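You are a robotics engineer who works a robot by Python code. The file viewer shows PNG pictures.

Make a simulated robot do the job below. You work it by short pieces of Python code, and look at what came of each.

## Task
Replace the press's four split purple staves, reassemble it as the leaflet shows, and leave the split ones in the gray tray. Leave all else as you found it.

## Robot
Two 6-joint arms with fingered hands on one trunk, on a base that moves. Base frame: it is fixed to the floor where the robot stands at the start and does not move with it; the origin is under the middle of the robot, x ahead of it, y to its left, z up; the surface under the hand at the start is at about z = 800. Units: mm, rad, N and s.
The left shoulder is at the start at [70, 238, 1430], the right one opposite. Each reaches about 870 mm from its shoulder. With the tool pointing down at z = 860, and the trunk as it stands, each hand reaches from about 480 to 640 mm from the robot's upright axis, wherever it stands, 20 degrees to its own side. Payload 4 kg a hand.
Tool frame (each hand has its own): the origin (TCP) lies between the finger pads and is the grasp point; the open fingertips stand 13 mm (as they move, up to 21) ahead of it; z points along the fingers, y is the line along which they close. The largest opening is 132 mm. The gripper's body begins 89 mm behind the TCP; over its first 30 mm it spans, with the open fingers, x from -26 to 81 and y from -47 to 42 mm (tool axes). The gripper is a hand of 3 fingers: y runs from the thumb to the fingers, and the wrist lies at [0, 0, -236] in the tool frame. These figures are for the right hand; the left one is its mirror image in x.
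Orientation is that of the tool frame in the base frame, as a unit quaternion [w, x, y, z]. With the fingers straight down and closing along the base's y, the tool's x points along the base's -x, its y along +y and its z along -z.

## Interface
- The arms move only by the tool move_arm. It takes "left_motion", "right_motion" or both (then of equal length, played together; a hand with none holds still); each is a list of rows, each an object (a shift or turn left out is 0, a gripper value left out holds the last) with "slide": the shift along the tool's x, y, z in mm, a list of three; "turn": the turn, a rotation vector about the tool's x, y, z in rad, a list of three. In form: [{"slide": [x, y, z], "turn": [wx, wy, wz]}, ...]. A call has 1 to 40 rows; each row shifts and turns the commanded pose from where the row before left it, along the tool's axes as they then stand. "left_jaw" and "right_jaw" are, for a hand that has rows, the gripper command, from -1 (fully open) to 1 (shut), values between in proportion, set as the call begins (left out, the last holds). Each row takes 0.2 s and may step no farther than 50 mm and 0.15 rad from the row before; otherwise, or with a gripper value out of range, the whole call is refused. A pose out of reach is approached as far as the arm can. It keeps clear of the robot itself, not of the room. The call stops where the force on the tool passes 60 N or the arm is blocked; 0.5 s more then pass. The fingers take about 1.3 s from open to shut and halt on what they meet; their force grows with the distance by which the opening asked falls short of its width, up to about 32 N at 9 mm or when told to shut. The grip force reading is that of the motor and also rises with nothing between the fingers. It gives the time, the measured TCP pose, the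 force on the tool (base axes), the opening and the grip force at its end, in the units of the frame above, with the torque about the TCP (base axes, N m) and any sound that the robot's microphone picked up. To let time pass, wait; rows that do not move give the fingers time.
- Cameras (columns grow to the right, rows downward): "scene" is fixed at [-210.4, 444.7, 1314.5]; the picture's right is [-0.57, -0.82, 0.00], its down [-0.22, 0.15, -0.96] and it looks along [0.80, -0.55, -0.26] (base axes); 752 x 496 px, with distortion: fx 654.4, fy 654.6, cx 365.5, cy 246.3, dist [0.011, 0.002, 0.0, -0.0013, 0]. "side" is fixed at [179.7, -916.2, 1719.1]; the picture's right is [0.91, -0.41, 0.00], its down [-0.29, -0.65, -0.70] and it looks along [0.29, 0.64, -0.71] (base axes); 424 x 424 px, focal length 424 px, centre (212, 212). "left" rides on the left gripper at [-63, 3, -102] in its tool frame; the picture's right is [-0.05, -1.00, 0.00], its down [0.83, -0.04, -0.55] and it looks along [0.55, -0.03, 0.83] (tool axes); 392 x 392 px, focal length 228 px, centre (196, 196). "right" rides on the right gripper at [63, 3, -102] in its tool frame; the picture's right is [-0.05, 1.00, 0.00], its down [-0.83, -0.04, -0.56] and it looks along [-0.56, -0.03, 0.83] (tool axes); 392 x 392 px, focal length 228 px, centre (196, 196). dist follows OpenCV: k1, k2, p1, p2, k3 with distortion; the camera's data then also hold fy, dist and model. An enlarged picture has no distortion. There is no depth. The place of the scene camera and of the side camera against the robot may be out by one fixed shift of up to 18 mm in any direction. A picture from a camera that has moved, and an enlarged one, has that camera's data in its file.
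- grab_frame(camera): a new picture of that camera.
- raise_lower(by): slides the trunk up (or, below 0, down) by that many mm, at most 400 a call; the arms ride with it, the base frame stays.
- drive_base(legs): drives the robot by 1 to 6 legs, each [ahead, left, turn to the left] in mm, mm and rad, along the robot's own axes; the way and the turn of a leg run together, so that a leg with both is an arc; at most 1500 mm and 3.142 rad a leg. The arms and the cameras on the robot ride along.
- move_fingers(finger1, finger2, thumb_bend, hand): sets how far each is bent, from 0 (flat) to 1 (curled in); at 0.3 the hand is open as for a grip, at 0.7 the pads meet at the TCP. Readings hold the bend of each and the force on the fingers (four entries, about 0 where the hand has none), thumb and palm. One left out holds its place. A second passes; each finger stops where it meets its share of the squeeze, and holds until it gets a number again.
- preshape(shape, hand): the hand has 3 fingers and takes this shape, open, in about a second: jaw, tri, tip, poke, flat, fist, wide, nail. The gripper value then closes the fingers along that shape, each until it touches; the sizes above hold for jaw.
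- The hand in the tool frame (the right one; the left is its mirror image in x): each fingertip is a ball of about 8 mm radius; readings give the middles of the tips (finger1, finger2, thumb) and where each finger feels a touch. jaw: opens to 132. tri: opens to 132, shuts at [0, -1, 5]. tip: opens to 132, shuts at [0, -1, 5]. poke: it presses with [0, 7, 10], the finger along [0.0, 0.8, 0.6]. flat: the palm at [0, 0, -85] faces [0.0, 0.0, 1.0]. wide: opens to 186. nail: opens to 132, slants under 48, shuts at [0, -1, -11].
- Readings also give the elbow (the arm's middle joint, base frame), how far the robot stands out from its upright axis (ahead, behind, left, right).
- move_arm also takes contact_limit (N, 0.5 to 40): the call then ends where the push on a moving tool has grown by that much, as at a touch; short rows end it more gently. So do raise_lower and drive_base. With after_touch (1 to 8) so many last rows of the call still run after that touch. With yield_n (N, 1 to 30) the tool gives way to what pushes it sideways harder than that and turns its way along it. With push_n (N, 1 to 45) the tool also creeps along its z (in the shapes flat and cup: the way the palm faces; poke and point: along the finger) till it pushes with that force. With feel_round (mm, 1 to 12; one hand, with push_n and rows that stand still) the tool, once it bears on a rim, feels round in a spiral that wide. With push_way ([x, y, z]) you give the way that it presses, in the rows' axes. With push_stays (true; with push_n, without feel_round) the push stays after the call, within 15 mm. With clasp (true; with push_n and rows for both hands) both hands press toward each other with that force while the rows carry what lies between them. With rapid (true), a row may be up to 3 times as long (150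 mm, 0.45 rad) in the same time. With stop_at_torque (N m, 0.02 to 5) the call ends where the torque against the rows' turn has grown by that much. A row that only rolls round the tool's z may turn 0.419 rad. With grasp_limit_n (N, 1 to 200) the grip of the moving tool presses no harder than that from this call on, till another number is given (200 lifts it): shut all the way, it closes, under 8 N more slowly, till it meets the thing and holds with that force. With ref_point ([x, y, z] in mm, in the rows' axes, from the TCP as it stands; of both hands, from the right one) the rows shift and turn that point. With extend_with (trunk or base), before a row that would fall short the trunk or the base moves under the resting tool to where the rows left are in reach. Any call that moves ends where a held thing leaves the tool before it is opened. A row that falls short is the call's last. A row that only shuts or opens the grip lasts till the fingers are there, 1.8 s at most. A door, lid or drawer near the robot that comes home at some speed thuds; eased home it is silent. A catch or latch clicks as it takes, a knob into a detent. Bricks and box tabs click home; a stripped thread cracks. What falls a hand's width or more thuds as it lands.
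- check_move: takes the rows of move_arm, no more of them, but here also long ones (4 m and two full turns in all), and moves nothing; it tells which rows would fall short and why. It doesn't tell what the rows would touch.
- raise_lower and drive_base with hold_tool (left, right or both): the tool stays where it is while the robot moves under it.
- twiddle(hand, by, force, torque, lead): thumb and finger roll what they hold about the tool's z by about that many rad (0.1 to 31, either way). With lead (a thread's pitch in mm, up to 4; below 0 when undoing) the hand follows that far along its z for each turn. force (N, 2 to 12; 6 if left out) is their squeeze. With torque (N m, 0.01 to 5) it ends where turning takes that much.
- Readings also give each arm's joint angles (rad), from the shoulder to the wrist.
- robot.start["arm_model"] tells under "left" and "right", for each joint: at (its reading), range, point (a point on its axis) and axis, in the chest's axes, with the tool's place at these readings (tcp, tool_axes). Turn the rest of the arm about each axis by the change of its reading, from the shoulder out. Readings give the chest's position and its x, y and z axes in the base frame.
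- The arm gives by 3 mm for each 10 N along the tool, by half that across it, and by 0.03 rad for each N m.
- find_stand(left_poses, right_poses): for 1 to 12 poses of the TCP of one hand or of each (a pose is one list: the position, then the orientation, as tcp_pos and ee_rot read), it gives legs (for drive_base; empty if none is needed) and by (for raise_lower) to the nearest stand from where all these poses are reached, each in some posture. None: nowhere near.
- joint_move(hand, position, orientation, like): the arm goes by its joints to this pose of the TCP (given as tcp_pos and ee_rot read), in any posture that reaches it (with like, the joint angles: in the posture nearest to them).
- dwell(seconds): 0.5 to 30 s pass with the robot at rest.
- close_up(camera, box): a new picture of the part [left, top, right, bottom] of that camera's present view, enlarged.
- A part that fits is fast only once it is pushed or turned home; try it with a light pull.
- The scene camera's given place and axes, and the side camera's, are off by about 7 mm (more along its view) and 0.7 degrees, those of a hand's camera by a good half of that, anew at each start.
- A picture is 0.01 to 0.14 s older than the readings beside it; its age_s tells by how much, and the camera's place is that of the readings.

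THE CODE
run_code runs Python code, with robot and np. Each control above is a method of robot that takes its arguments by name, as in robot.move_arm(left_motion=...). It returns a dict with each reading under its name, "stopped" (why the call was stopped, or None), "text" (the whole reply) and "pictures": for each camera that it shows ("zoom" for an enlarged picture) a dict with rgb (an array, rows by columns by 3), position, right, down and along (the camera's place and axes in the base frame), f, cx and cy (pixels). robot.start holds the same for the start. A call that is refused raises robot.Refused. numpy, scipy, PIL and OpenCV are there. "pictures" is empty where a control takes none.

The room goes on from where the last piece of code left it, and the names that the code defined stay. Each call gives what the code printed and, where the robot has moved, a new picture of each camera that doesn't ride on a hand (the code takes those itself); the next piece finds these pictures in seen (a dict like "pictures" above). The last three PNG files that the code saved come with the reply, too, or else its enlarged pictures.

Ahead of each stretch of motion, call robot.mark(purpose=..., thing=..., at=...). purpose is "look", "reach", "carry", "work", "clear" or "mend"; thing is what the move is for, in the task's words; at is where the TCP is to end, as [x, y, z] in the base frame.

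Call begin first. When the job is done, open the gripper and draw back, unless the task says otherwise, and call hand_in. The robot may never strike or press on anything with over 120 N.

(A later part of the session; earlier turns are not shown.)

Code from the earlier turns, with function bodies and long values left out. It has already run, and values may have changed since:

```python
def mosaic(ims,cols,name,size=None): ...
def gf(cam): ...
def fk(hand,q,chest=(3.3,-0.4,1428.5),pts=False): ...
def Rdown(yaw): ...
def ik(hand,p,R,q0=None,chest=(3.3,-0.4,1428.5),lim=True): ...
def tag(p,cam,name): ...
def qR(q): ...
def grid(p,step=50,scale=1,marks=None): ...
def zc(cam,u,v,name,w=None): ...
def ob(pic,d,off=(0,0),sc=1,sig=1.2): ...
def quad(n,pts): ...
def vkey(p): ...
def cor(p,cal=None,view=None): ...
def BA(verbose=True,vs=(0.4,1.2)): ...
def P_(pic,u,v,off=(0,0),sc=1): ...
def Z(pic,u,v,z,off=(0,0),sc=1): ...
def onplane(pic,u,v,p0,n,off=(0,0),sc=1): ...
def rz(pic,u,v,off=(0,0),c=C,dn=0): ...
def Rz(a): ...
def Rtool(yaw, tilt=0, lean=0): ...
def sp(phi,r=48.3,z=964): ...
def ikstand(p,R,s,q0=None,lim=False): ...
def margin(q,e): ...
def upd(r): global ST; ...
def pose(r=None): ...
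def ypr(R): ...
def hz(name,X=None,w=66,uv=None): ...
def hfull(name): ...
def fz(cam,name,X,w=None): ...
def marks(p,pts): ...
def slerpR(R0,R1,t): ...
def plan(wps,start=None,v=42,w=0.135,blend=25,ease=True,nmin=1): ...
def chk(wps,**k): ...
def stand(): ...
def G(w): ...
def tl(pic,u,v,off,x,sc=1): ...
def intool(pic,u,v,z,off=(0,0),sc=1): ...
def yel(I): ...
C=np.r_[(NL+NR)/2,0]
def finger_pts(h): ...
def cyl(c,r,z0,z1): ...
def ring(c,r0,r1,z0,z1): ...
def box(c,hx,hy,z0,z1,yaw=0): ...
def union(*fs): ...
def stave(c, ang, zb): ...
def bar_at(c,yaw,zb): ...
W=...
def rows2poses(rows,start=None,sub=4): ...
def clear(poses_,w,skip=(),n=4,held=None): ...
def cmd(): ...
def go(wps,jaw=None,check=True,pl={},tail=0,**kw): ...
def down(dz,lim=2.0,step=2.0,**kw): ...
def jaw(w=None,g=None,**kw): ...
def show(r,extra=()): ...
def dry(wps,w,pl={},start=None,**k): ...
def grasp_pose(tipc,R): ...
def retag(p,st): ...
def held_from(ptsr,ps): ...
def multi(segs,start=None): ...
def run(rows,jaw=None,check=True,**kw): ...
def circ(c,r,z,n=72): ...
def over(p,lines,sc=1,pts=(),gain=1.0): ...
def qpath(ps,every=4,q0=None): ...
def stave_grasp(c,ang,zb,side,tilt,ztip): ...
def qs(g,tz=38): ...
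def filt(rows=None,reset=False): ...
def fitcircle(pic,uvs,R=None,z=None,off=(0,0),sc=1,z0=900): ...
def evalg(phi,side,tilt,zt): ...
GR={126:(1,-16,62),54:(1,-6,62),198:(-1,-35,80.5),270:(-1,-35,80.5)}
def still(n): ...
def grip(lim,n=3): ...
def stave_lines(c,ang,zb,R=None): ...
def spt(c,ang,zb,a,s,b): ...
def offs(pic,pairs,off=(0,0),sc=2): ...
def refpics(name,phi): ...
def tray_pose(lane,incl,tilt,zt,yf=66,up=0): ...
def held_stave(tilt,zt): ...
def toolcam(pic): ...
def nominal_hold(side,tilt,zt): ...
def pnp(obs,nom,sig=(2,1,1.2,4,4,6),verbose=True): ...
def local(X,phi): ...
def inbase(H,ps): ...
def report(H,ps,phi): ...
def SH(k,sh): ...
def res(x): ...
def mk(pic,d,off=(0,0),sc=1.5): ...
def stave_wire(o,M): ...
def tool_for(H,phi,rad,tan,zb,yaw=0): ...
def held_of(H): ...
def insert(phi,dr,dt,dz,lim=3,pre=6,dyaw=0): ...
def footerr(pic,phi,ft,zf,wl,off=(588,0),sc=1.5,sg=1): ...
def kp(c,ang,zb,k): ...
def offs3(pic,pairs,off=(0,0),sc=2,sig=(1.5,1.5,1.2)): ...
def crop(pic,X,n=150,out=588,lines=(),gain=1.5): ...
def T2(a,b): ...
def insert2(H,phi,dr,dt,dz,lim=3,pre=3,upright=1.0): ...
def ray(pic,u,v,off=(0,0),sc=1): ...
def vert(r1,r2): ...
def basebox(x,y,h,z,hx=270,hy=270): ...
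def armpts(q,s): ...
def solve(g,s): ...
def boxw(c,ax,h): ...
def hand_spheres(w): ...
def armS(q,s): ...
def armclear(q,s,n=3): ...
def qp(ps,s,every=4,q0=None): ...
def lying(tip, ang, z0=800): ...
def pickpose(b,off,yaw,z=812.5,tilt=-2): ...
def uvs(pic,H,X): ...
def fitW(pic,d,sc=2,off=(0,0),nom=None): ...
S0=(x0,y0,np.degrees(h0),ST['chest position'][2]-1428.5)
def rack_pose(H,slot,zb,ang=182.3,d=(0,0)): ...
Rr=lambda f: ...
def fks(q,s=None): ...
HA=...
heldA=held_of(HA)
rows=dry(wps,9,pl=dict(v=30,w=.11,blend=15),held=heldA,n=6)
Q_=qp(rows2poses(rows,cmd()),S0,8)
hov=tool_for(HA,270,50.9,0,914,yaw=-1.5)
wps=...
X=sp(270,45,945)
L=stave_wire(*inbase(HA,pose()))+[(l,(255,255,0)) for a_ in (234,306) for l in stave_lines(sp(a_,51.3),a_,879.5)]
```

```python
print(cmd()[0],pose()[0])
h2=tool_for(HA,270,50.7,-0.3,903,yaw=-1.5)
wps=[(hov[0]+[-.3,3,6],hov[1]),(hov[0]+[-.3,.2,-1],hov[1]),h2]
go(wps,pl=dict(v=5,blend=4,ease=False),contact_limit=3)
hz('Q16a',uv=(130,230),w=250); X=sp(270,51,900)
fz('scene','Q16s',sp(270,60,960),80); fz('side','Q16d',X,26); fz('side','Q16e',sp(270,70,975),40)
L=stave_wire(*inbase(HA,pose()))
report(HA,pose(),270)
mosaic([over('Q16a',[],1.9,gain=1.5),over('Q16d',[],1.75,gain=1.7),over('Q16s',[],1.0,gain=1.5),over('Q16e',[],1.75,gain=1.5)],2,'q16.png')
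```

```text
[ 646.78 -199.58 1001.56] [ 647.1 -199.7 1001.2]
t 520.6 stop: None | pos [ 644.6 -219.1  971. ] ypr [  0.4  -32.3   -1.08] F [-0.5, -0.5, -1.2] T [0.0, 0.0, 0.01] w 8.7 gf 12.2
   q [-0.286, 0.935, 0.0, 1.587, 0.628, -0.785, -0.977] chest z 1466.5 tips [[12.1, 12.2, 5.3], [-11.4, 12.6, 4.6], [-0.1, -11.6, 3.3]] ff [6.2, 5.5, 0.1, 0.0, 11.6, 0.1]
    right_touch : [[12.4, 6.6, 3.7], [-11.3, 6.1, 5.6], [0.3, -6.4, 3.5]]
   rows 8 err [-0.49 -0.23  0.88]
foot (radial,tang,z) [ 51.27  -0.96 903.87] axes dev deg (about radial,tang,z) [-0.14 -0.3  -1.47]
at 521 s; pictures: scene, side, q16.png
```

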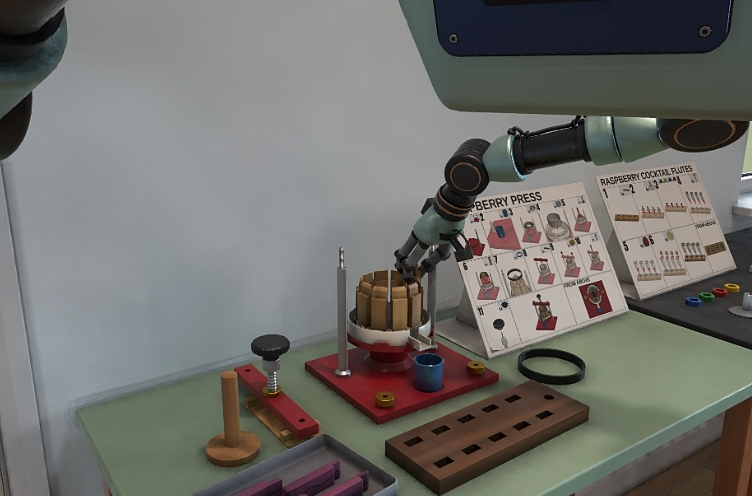

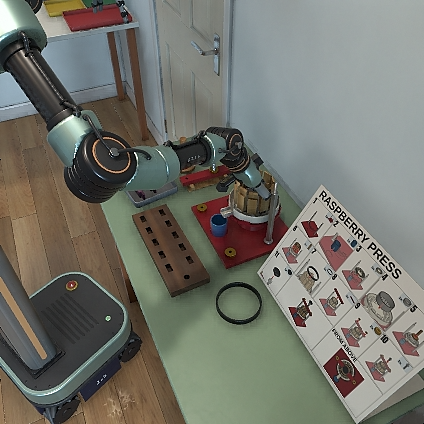

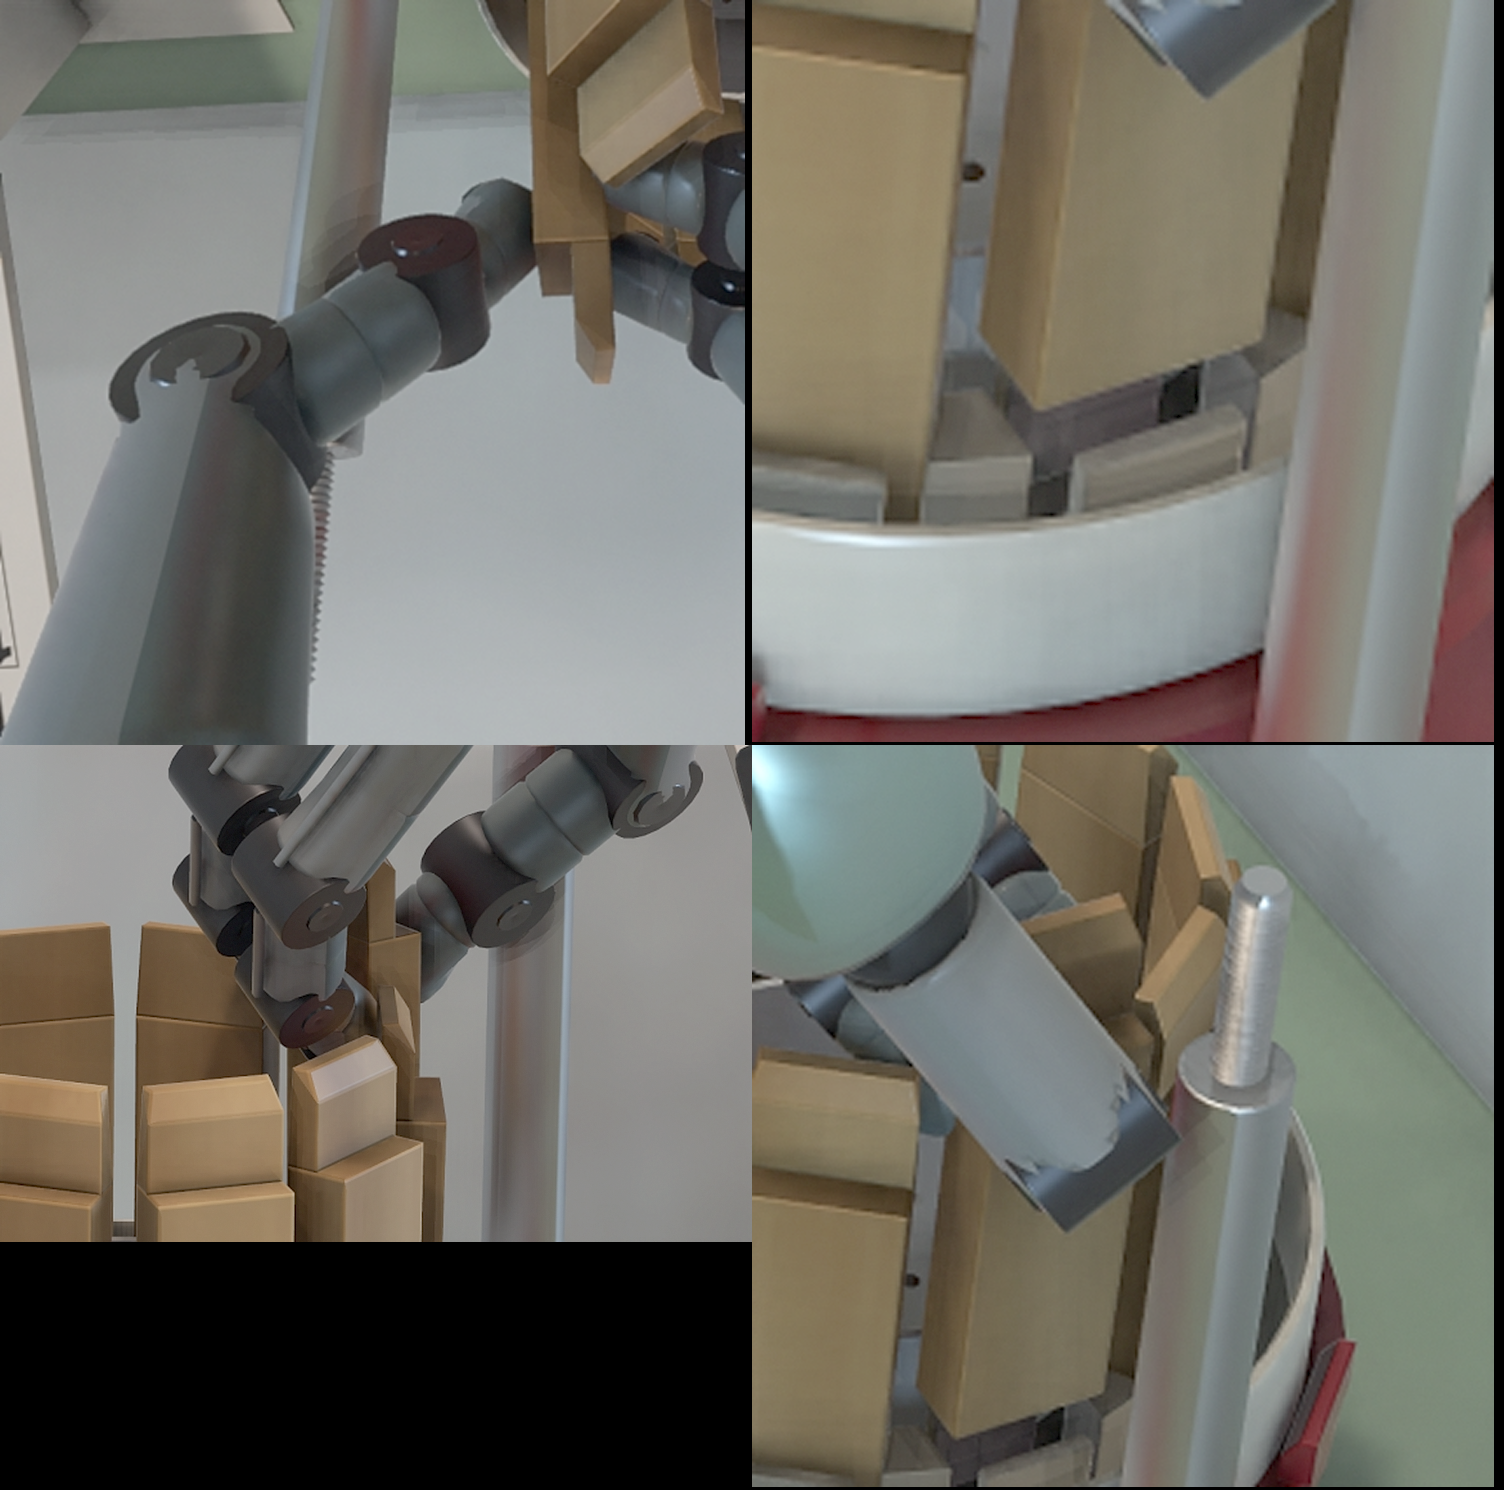

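View /workdir/runs/start0/q16.png

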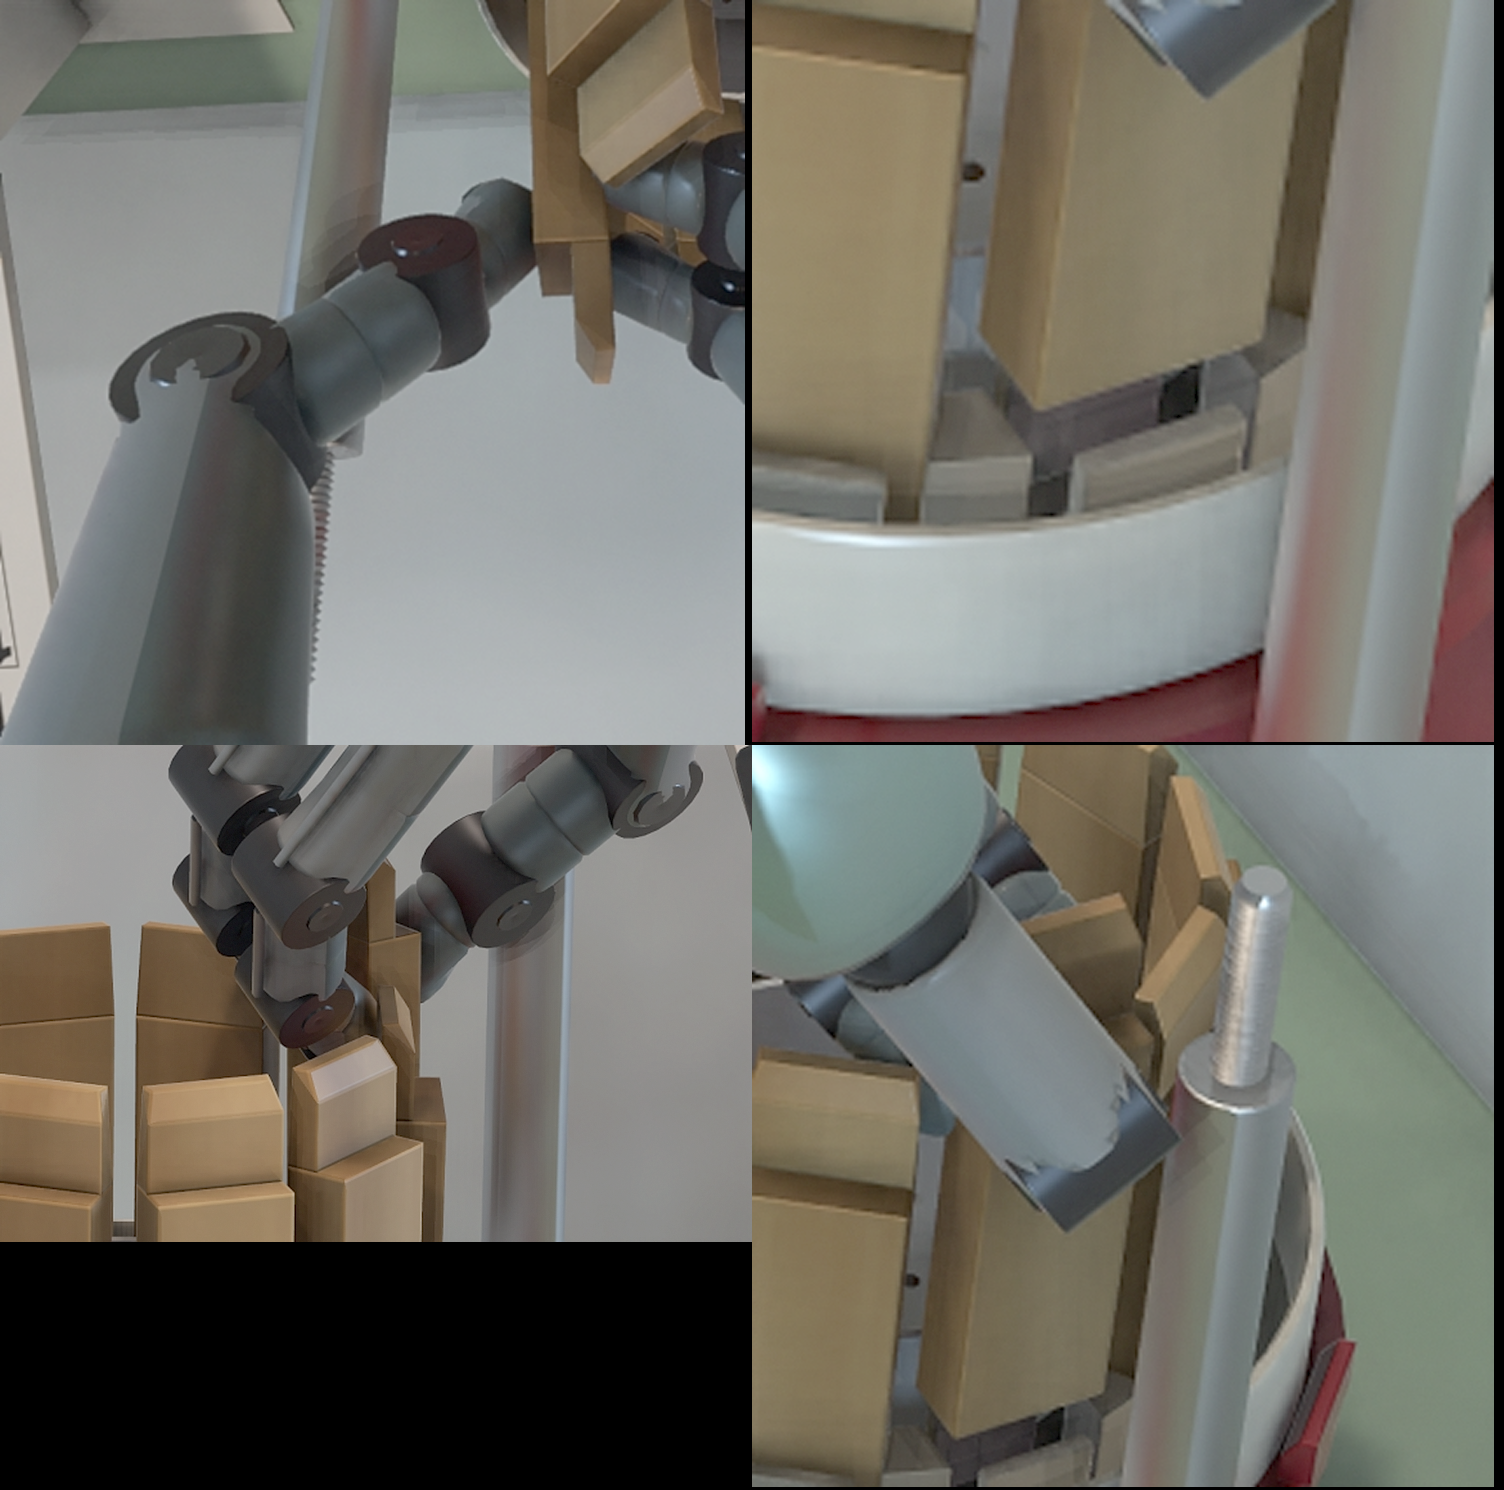

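```python
report(HA,cmd(),270); zf=inbase(HA,cmd())[0][2]+2.1
o_=(752,0)
for nm,uv,z in [('foot oL',(1036,410),zf),('foot oR',(1262,340),zf),('foot iL',(979,332),zf),('wall oL',(1081,473),896.6),('wall oR',(1245,421),896.6),('wall iL',(1072,456),897),('wall iR',(1234,404),897),('wedge',(1031,456),897),('wedge2',(997,398),897),('wedgeR',(1258,378),897),('wedgeR2',(1238,352),897)]:
    print(nm,local(Z('Q16d',*uv,z,o_,1.75),270))
hz('Q16f',sp(270,52,915),70)
Ls=[(l,(255,255,0)) for l in stave_lines(sp(270,51.1),270,zf-2.1)]
wall=np.array([np.r_[C[:2],0]+Rz(270)@[r_,t_,897] for r_,t_ in [(58,-8.8),(60.6,-8.8),(60.6,8.8),(58,8.8),(58,-8.8)]])
mosaic([over('Q16d',Ls+[wall],2,gain=1.7),over('Q16f',Ls+[wall]+[(l,(255,0,255)) for l in stave_lines(sp(234,51.3),234,879.5)],2.1,gain=1.7)],2,'q17.png')
```

```text
foot (radial,tang,z) [ 50.97  -0.61 903.41] axes dev deg (about radial,tang,z) [-0.07 -0.14 -1.48]
foot oL [ 56.43 -13.9  905.51]
foot oR [ 57.1   10.91 905.51]
foot iL [ 44.66 -13.81 905.51]
wall oL [ 58.42  -9.21 896.6 ]
wall oR [ 58.8    8.95 896.6 ]
wall iL [ 56.34  -9.1  897.  ]
wall iR [ 56.62   8.9  897.  ]
wedge [ 54.68 -12.76 897.  ]
wedge2 [ 46.25 -11.95 897.  ]
wedgeR [ 54.44  12.83 897.  ]
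wedgeR2 [ 50.45  12.82 897.  ]
at 521 s; pictures: q17.png
```

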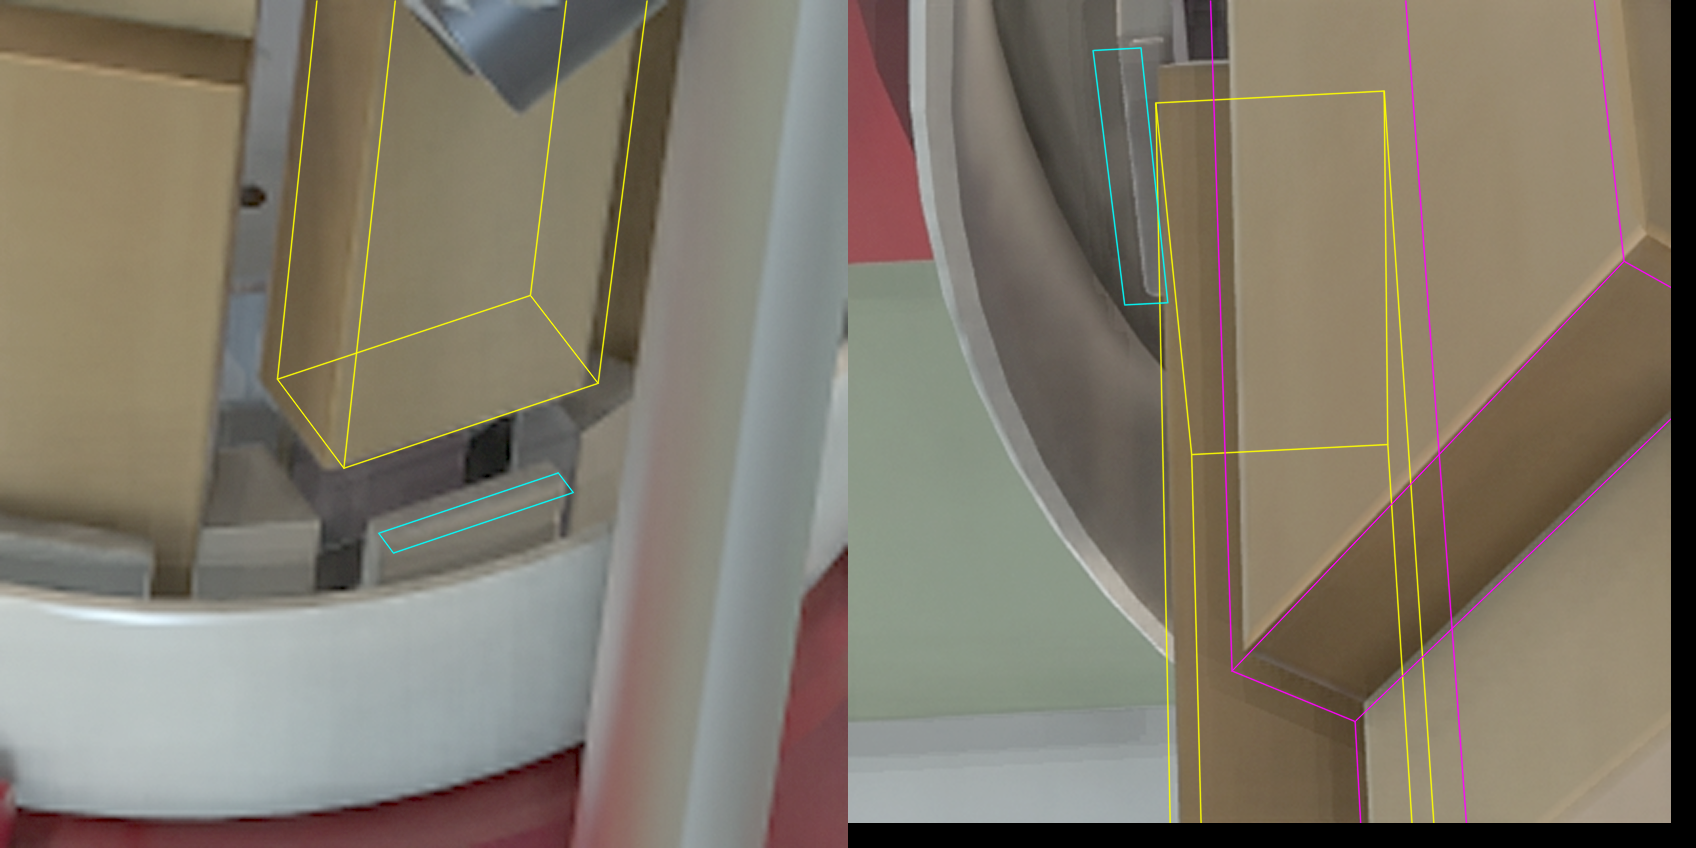

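View /workdir/runs/start0/q17.png

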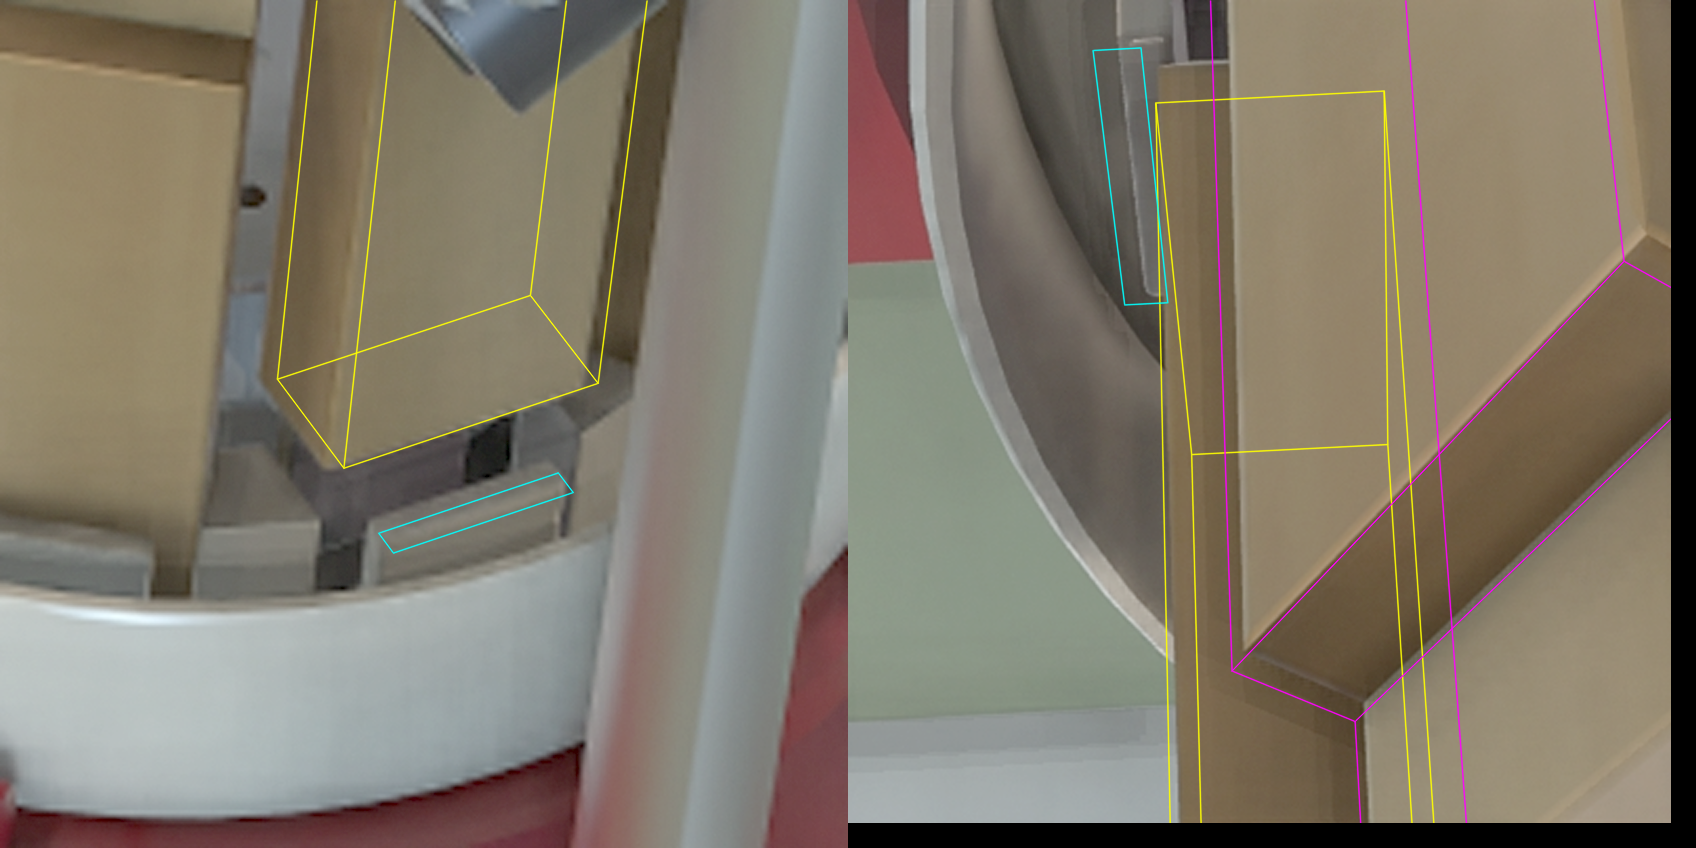

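```python
robot.mark(purpose='carry',thing='new stave',at=list(map(float,cmd()[0]+[1.3,.9,-18.5])))
insert2(HA,270,-0.9,1.3,18.5,lim=3,pre=3)
report(HA,pose(),270)
hz('Q18a',uv=(190,190),w=280); fz('side','Q18d',sp(270,51,905),30); fz('scene','Q18s',sp(270,50,950),90); fz('side','Q18e',sp(270,60,960),45)
mosaic([over('Q18a',stave_wire(*inbase(HA,pose())),1.9,gain=1.5),over('Q18d',[],1.75,gain=1.7),over('Q18s',[],1.0,gain=1.5),over('Q18e',[],1.75,gain=1.5)],2,'q18.png')
```

```text
hand shift [-0.74  1.22  0.  ]
t 522.7 stop: None | pos [ 645.3 -219.6  952.4] ypr [  0.37 -32.3   -1.21] F [-0.2, -0.1, 0.6] T [0.04, -0.01, -0.02] w 8.7 gf 11.6
   q [-0.25, 0.871, 0.0, 1.527, 0.609, -0.771, -1.04] chest z 1466.5 tips [[12.5, 11.6, 3.8], [-11.4, 12.6, 4.6], [-0.1, -11.6, 3.3]] ff [6.2, 5.4, 0.1, 0.0, 11.6, 0.0]
    right_touch : [[11.6, 6.2, 3.7], [-10.6, 6.0, 5.6], [0.1, -5.9, 4.8]]
went down 18.13887322792891
foot (radial,tang,z) [ 51.64  -0.26 885.27] axes dev deg (about radial,tang,z) [-0.14 -0.19 -1.43]
at 523 s; pictures: scene, side, q18.png
```

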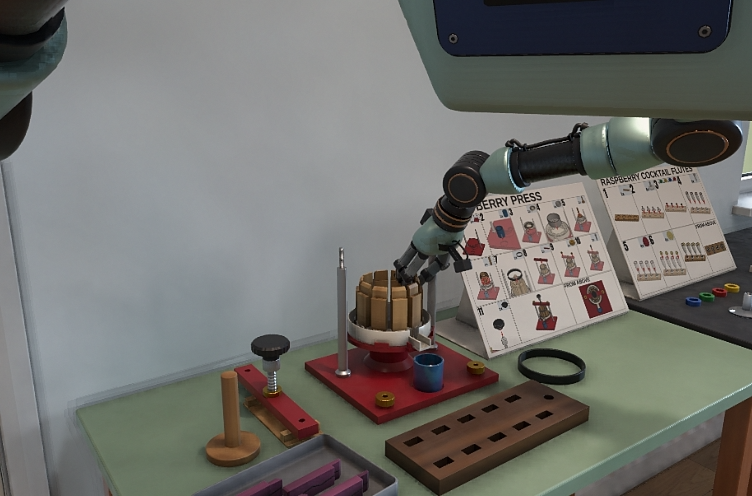

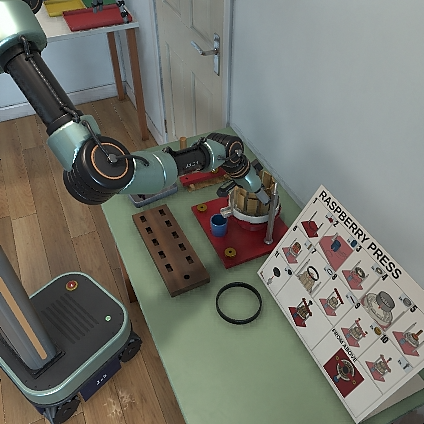

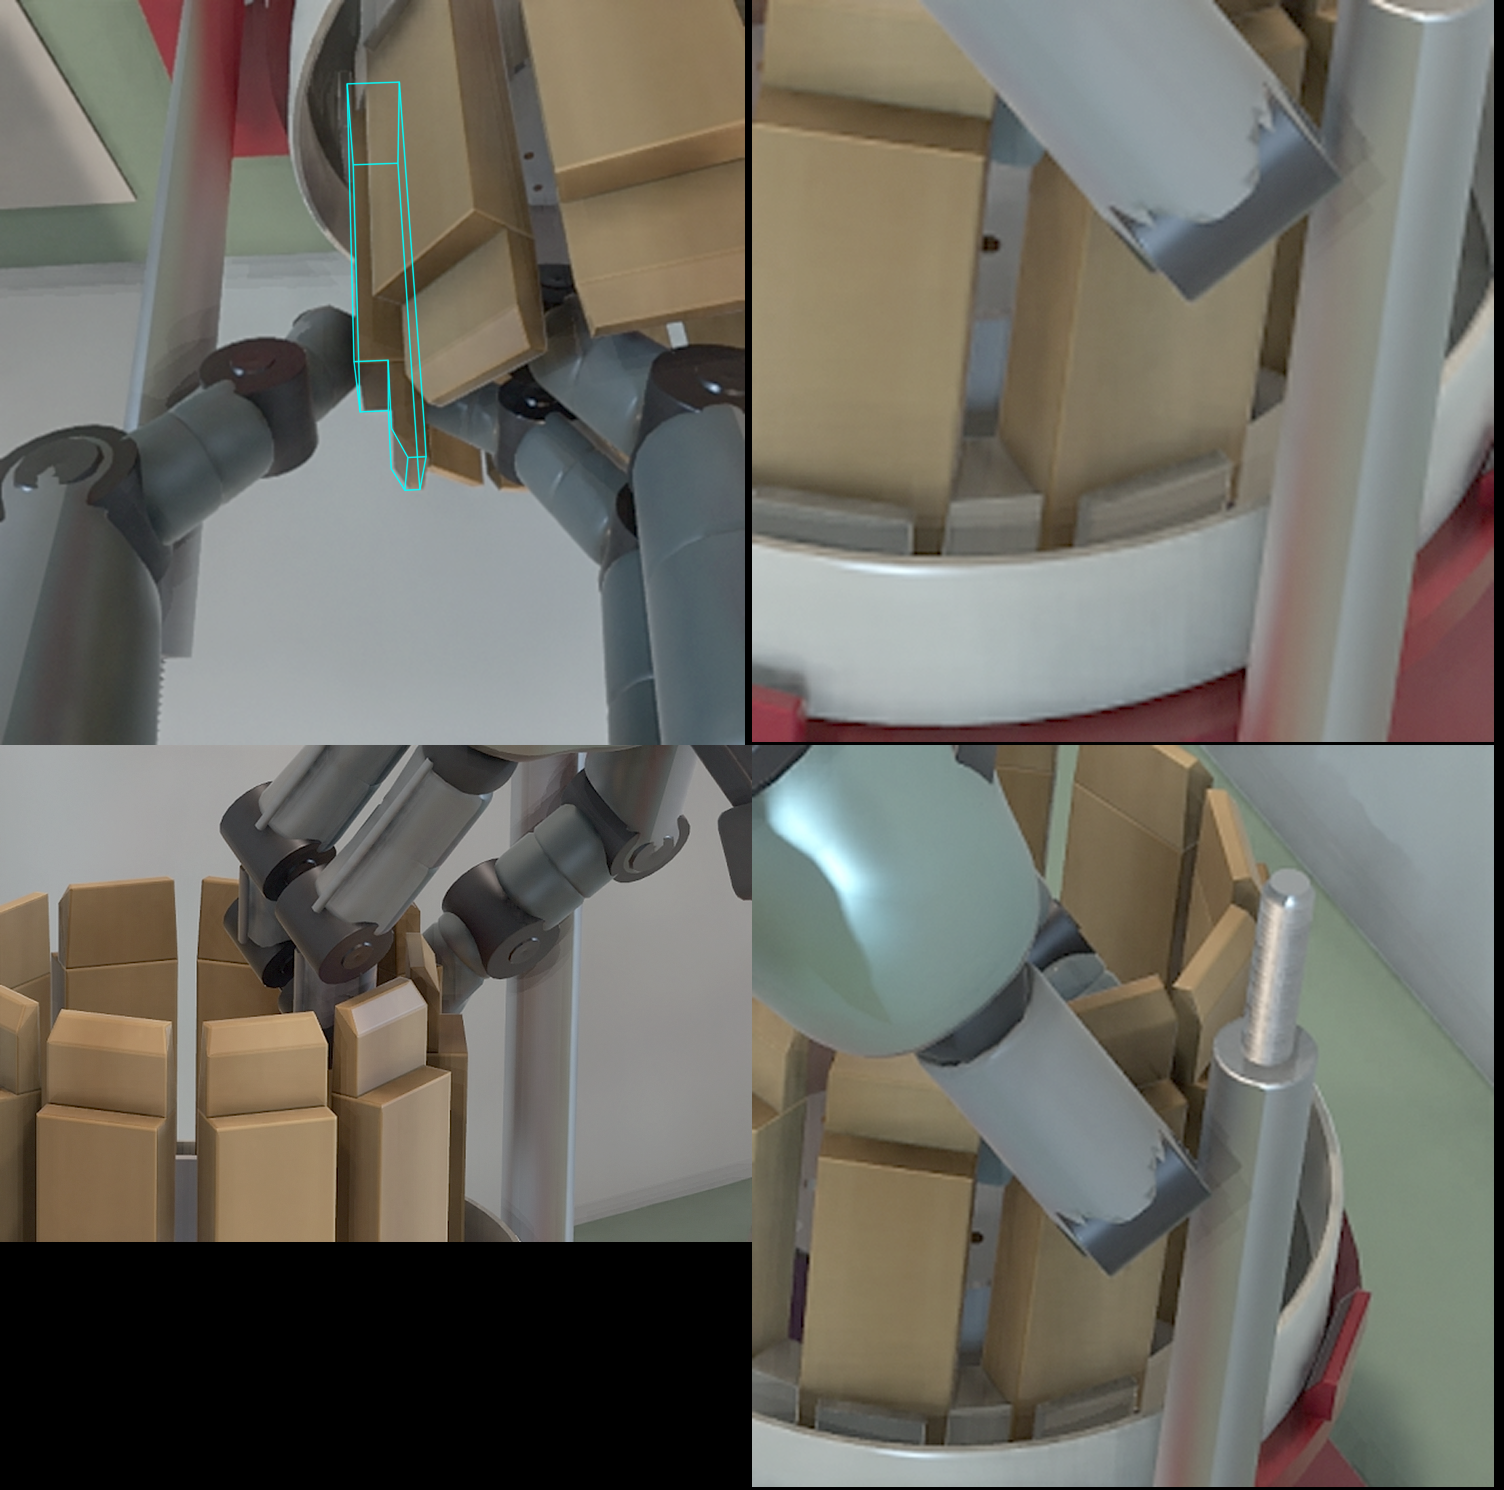

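```python
down(7.5,lim=2.5,step=1.5)
report(HA,pose(),270); report(HA,cmd(),270)
hz('Q19a',uv=(190,190),w=280); fz('scene','Q19s',sp(270,50,950),70)
mosaic([over('Q19a',stave_wire(*inbase(HA,pose())),1.9,gain=1.5),over('Q19s',[],1.3,gain=1.5)],2,'q19.png')
p,R=cmd()
for w_ in (14,17,20):
    for sh in (0,1,2): print(w_,sh,clear([(p+[0,sh,z],R) for z in (0,8,16,24,32)],w_,n=4))
```

```text
t 524.4 stop: stopped in row 5 (right hand): the force on the tool changed by as much as was asked; the commanded pose now lies on the row's line, as far along as the tool got | pos [ 646.9 -219.   946.6] ypr [  0.37 -32.41  -1.21] F [0.0, 0.3, -0.8] T [0.05, 0.01, -0.02] w 8.7 gf 11.6
   q [-0.237, 0.852, 0.0, 1.504, 0.606, -0.766, -1.061] chest z 1466.5 tips [[12.5, 11.6, 3.8], [-11.4, 12.6, 4.6], [-0.1, -11.6, 3.3]] ff [6.5, 5.5, 0.0, 0.1, 11.6, 0.1]
    right_touch : [[12.1, 5.4, 3.8], [-11.0, 5.8, 4.2], [0.0, -5.5, 4.1]]
foot (radial,tang,z) [ 51.04   1.47 879.48] axes dev deg (about radial,tang,z) [-0.03 -0.18 -1.43]
foot (radial,tang,z) [ 50.75   0.68 879.48] axes dev deg (about radial,tang,z) [-0.05 -0.1  -1.46]
14 0 [(-2.2, 's198', 'f1', 0), (0.2, 'postR', 'th', 0), (2.4, 's234', 'f1tip', 2), (2.4, 's306', 'f2tip', 1)]
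14 1 [(-1.9, 's198', 'f1', 0), (0.8, 'postR', 'th', 0), (2.7, 's162', 'f1', 0), (3.2, 's234', 'f1tip', 2)]
14 2 [(-1.6, 's198', 'f1', 0), (1.5, 'postR', 'th', 0), (2.0, 's162', 'f1', 0), (4.0, 's234', 'f1tip', 2)]
17 0 [(-1.9, 's198', 'f1', 0), (-1.0, 'postR', 'th', 0), (2.6, 's162', 'f1', 0), (3.6, 's234', 'f1tip', 2)]
17 1 [(-1.7, 's198', 'f1', 0), (-0.1, 'postR', 'th', 0), (2.0, 's162', 'f1', 0), (4.4, 's234', 'f1tip', 2)]
17 2 [(-1.4, 's198', 'f1', 0), (0.8, 'postR', 'th', 0), (1.3, 's162', 'f1', 0), (5.2, 's234', 'f1tip', 2)]
20 0 [(-2.2, 'postR', 'th', 0), (-1.7, 's198', 'f1', 0), (1.9, 's162', 'f1', 0), (4.8, 's234', 'f1tip', 2)]
20 1 [(-1.4, 's198', 'f1', 0), (-1.3, 'postR', 'th', 0), (1.3, 's162', 'f1', 0), (5.6, 's234', 'f1tip', 2)]
20 2 [(-1.1, 's198', 'f1', 0), (-0.4, 'postR', 'th', 0), (0.8, 's162', 'f1', 0), (6.4, 's234', 'f1tip', 2)]
at 524 s; pictures: scene, side, q19.png
```

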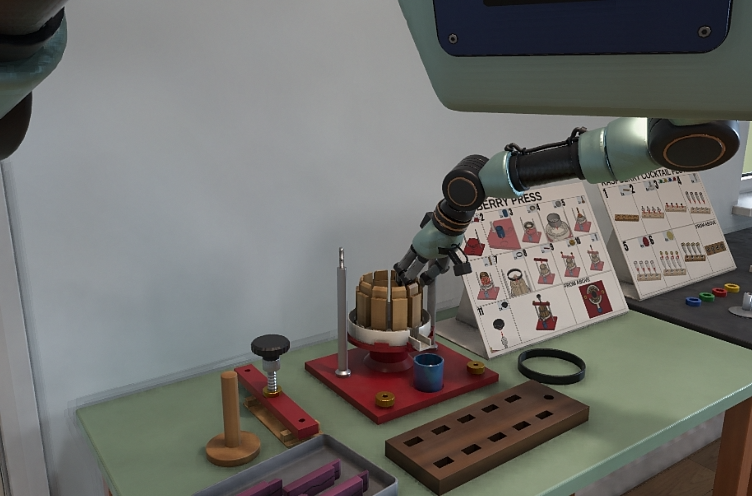

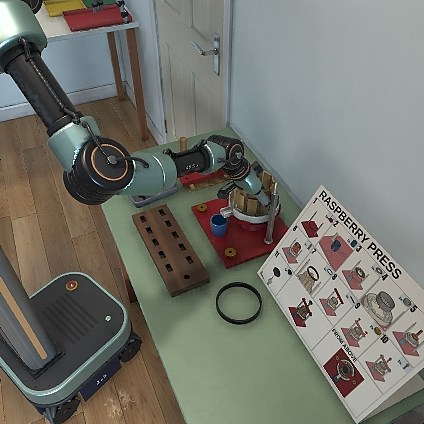

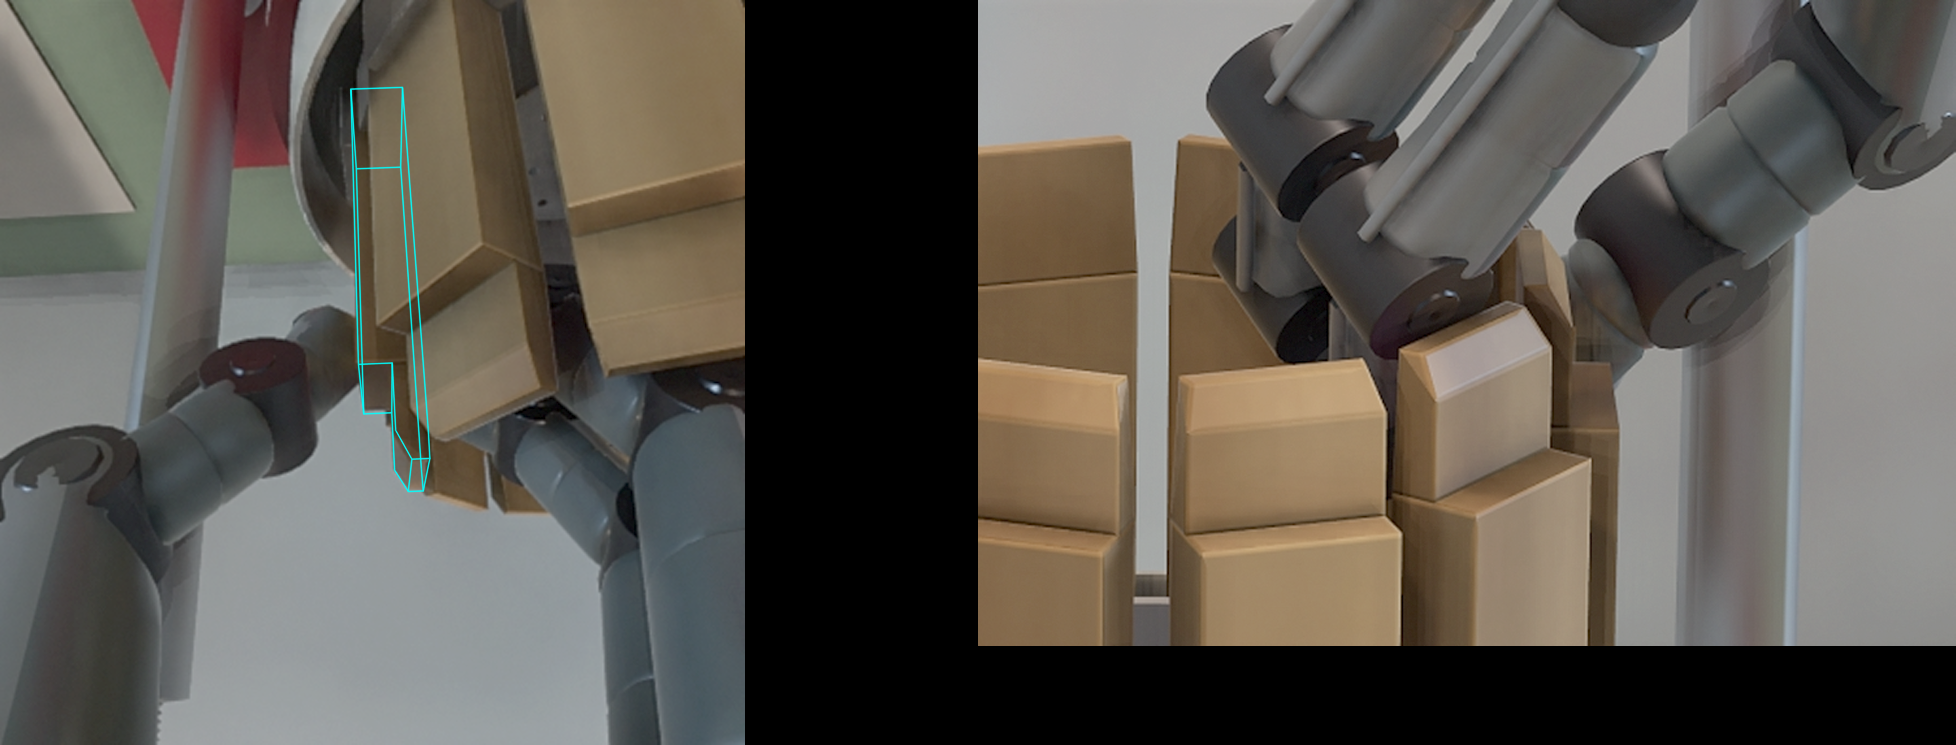

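```python
W['s270']=stave(sp(270,51.0),270,879.5)
robot.mark(purpose='clear',thing='new stave',at=[630,-170,1045])
p,R=cmd()
rows=multi([([(p+[-.3,1.0,0.3],R)],dict(v=1,ease=False,nmin=2)),(None,1),([(p+[-.7,1.5,14],R),(p+[-1.5,3.5,27],R),(p+[-3,12,42],R)],dict(v=7,ease=False,blend=4))])
print(clear(rows2poses(rows,cmd())[12:],17,n=5))
run(rows,jaw=G(17),contact_limit=5)
fz('side','Q20d',sp(270,30,940),55); fz('scene','Q20s',sp(270,0,940),100); hz('Q20a',uv=(220,110),w=220)
L=[l for a_ in (270,234,306) for l in stave_lines(sp(a_,51.0),a_,879.5)]
mosaic([over('Q20a',[],1.7,gain=1.5),over('Q20d',L,1.6,gain=1.5),over('Q20s',[],1.2,gain=1.5)],3,'q20.png')
```

```text
[(-1.8, 's198', 'f1', 0), (0.0, 'postR', 'th', 0), (1.5, 's270', 'thtip', 6), (1.8, 's162', 'f1', 0), (4.2, 's234', 'f1tip', 0)]
t 527.7 stop: None | pos [ 644.2 -206.2  987.6] ypr [  0.24 -32.41  -1.24] F [-0.7, 0.1, 0.8] T [0.05, 0.02, 0.0] w 16.9 gf 0.0
   q [-0.295, 0.965, 0.0, 1.653, 0.618, -0.831, -0.916] chest z 1466.5 tips [[11.9, 15.8, 5.3], [-12.1, 16.0, 5.6], [0.0, -17.3, 2.7]] ff [0.1, 0.0, 0.0, 0.1, 0.0, 0.0]
   rows 10 err [ 1.08  0.6  -1.  ]
at 528 s; pictures: scene, side
```

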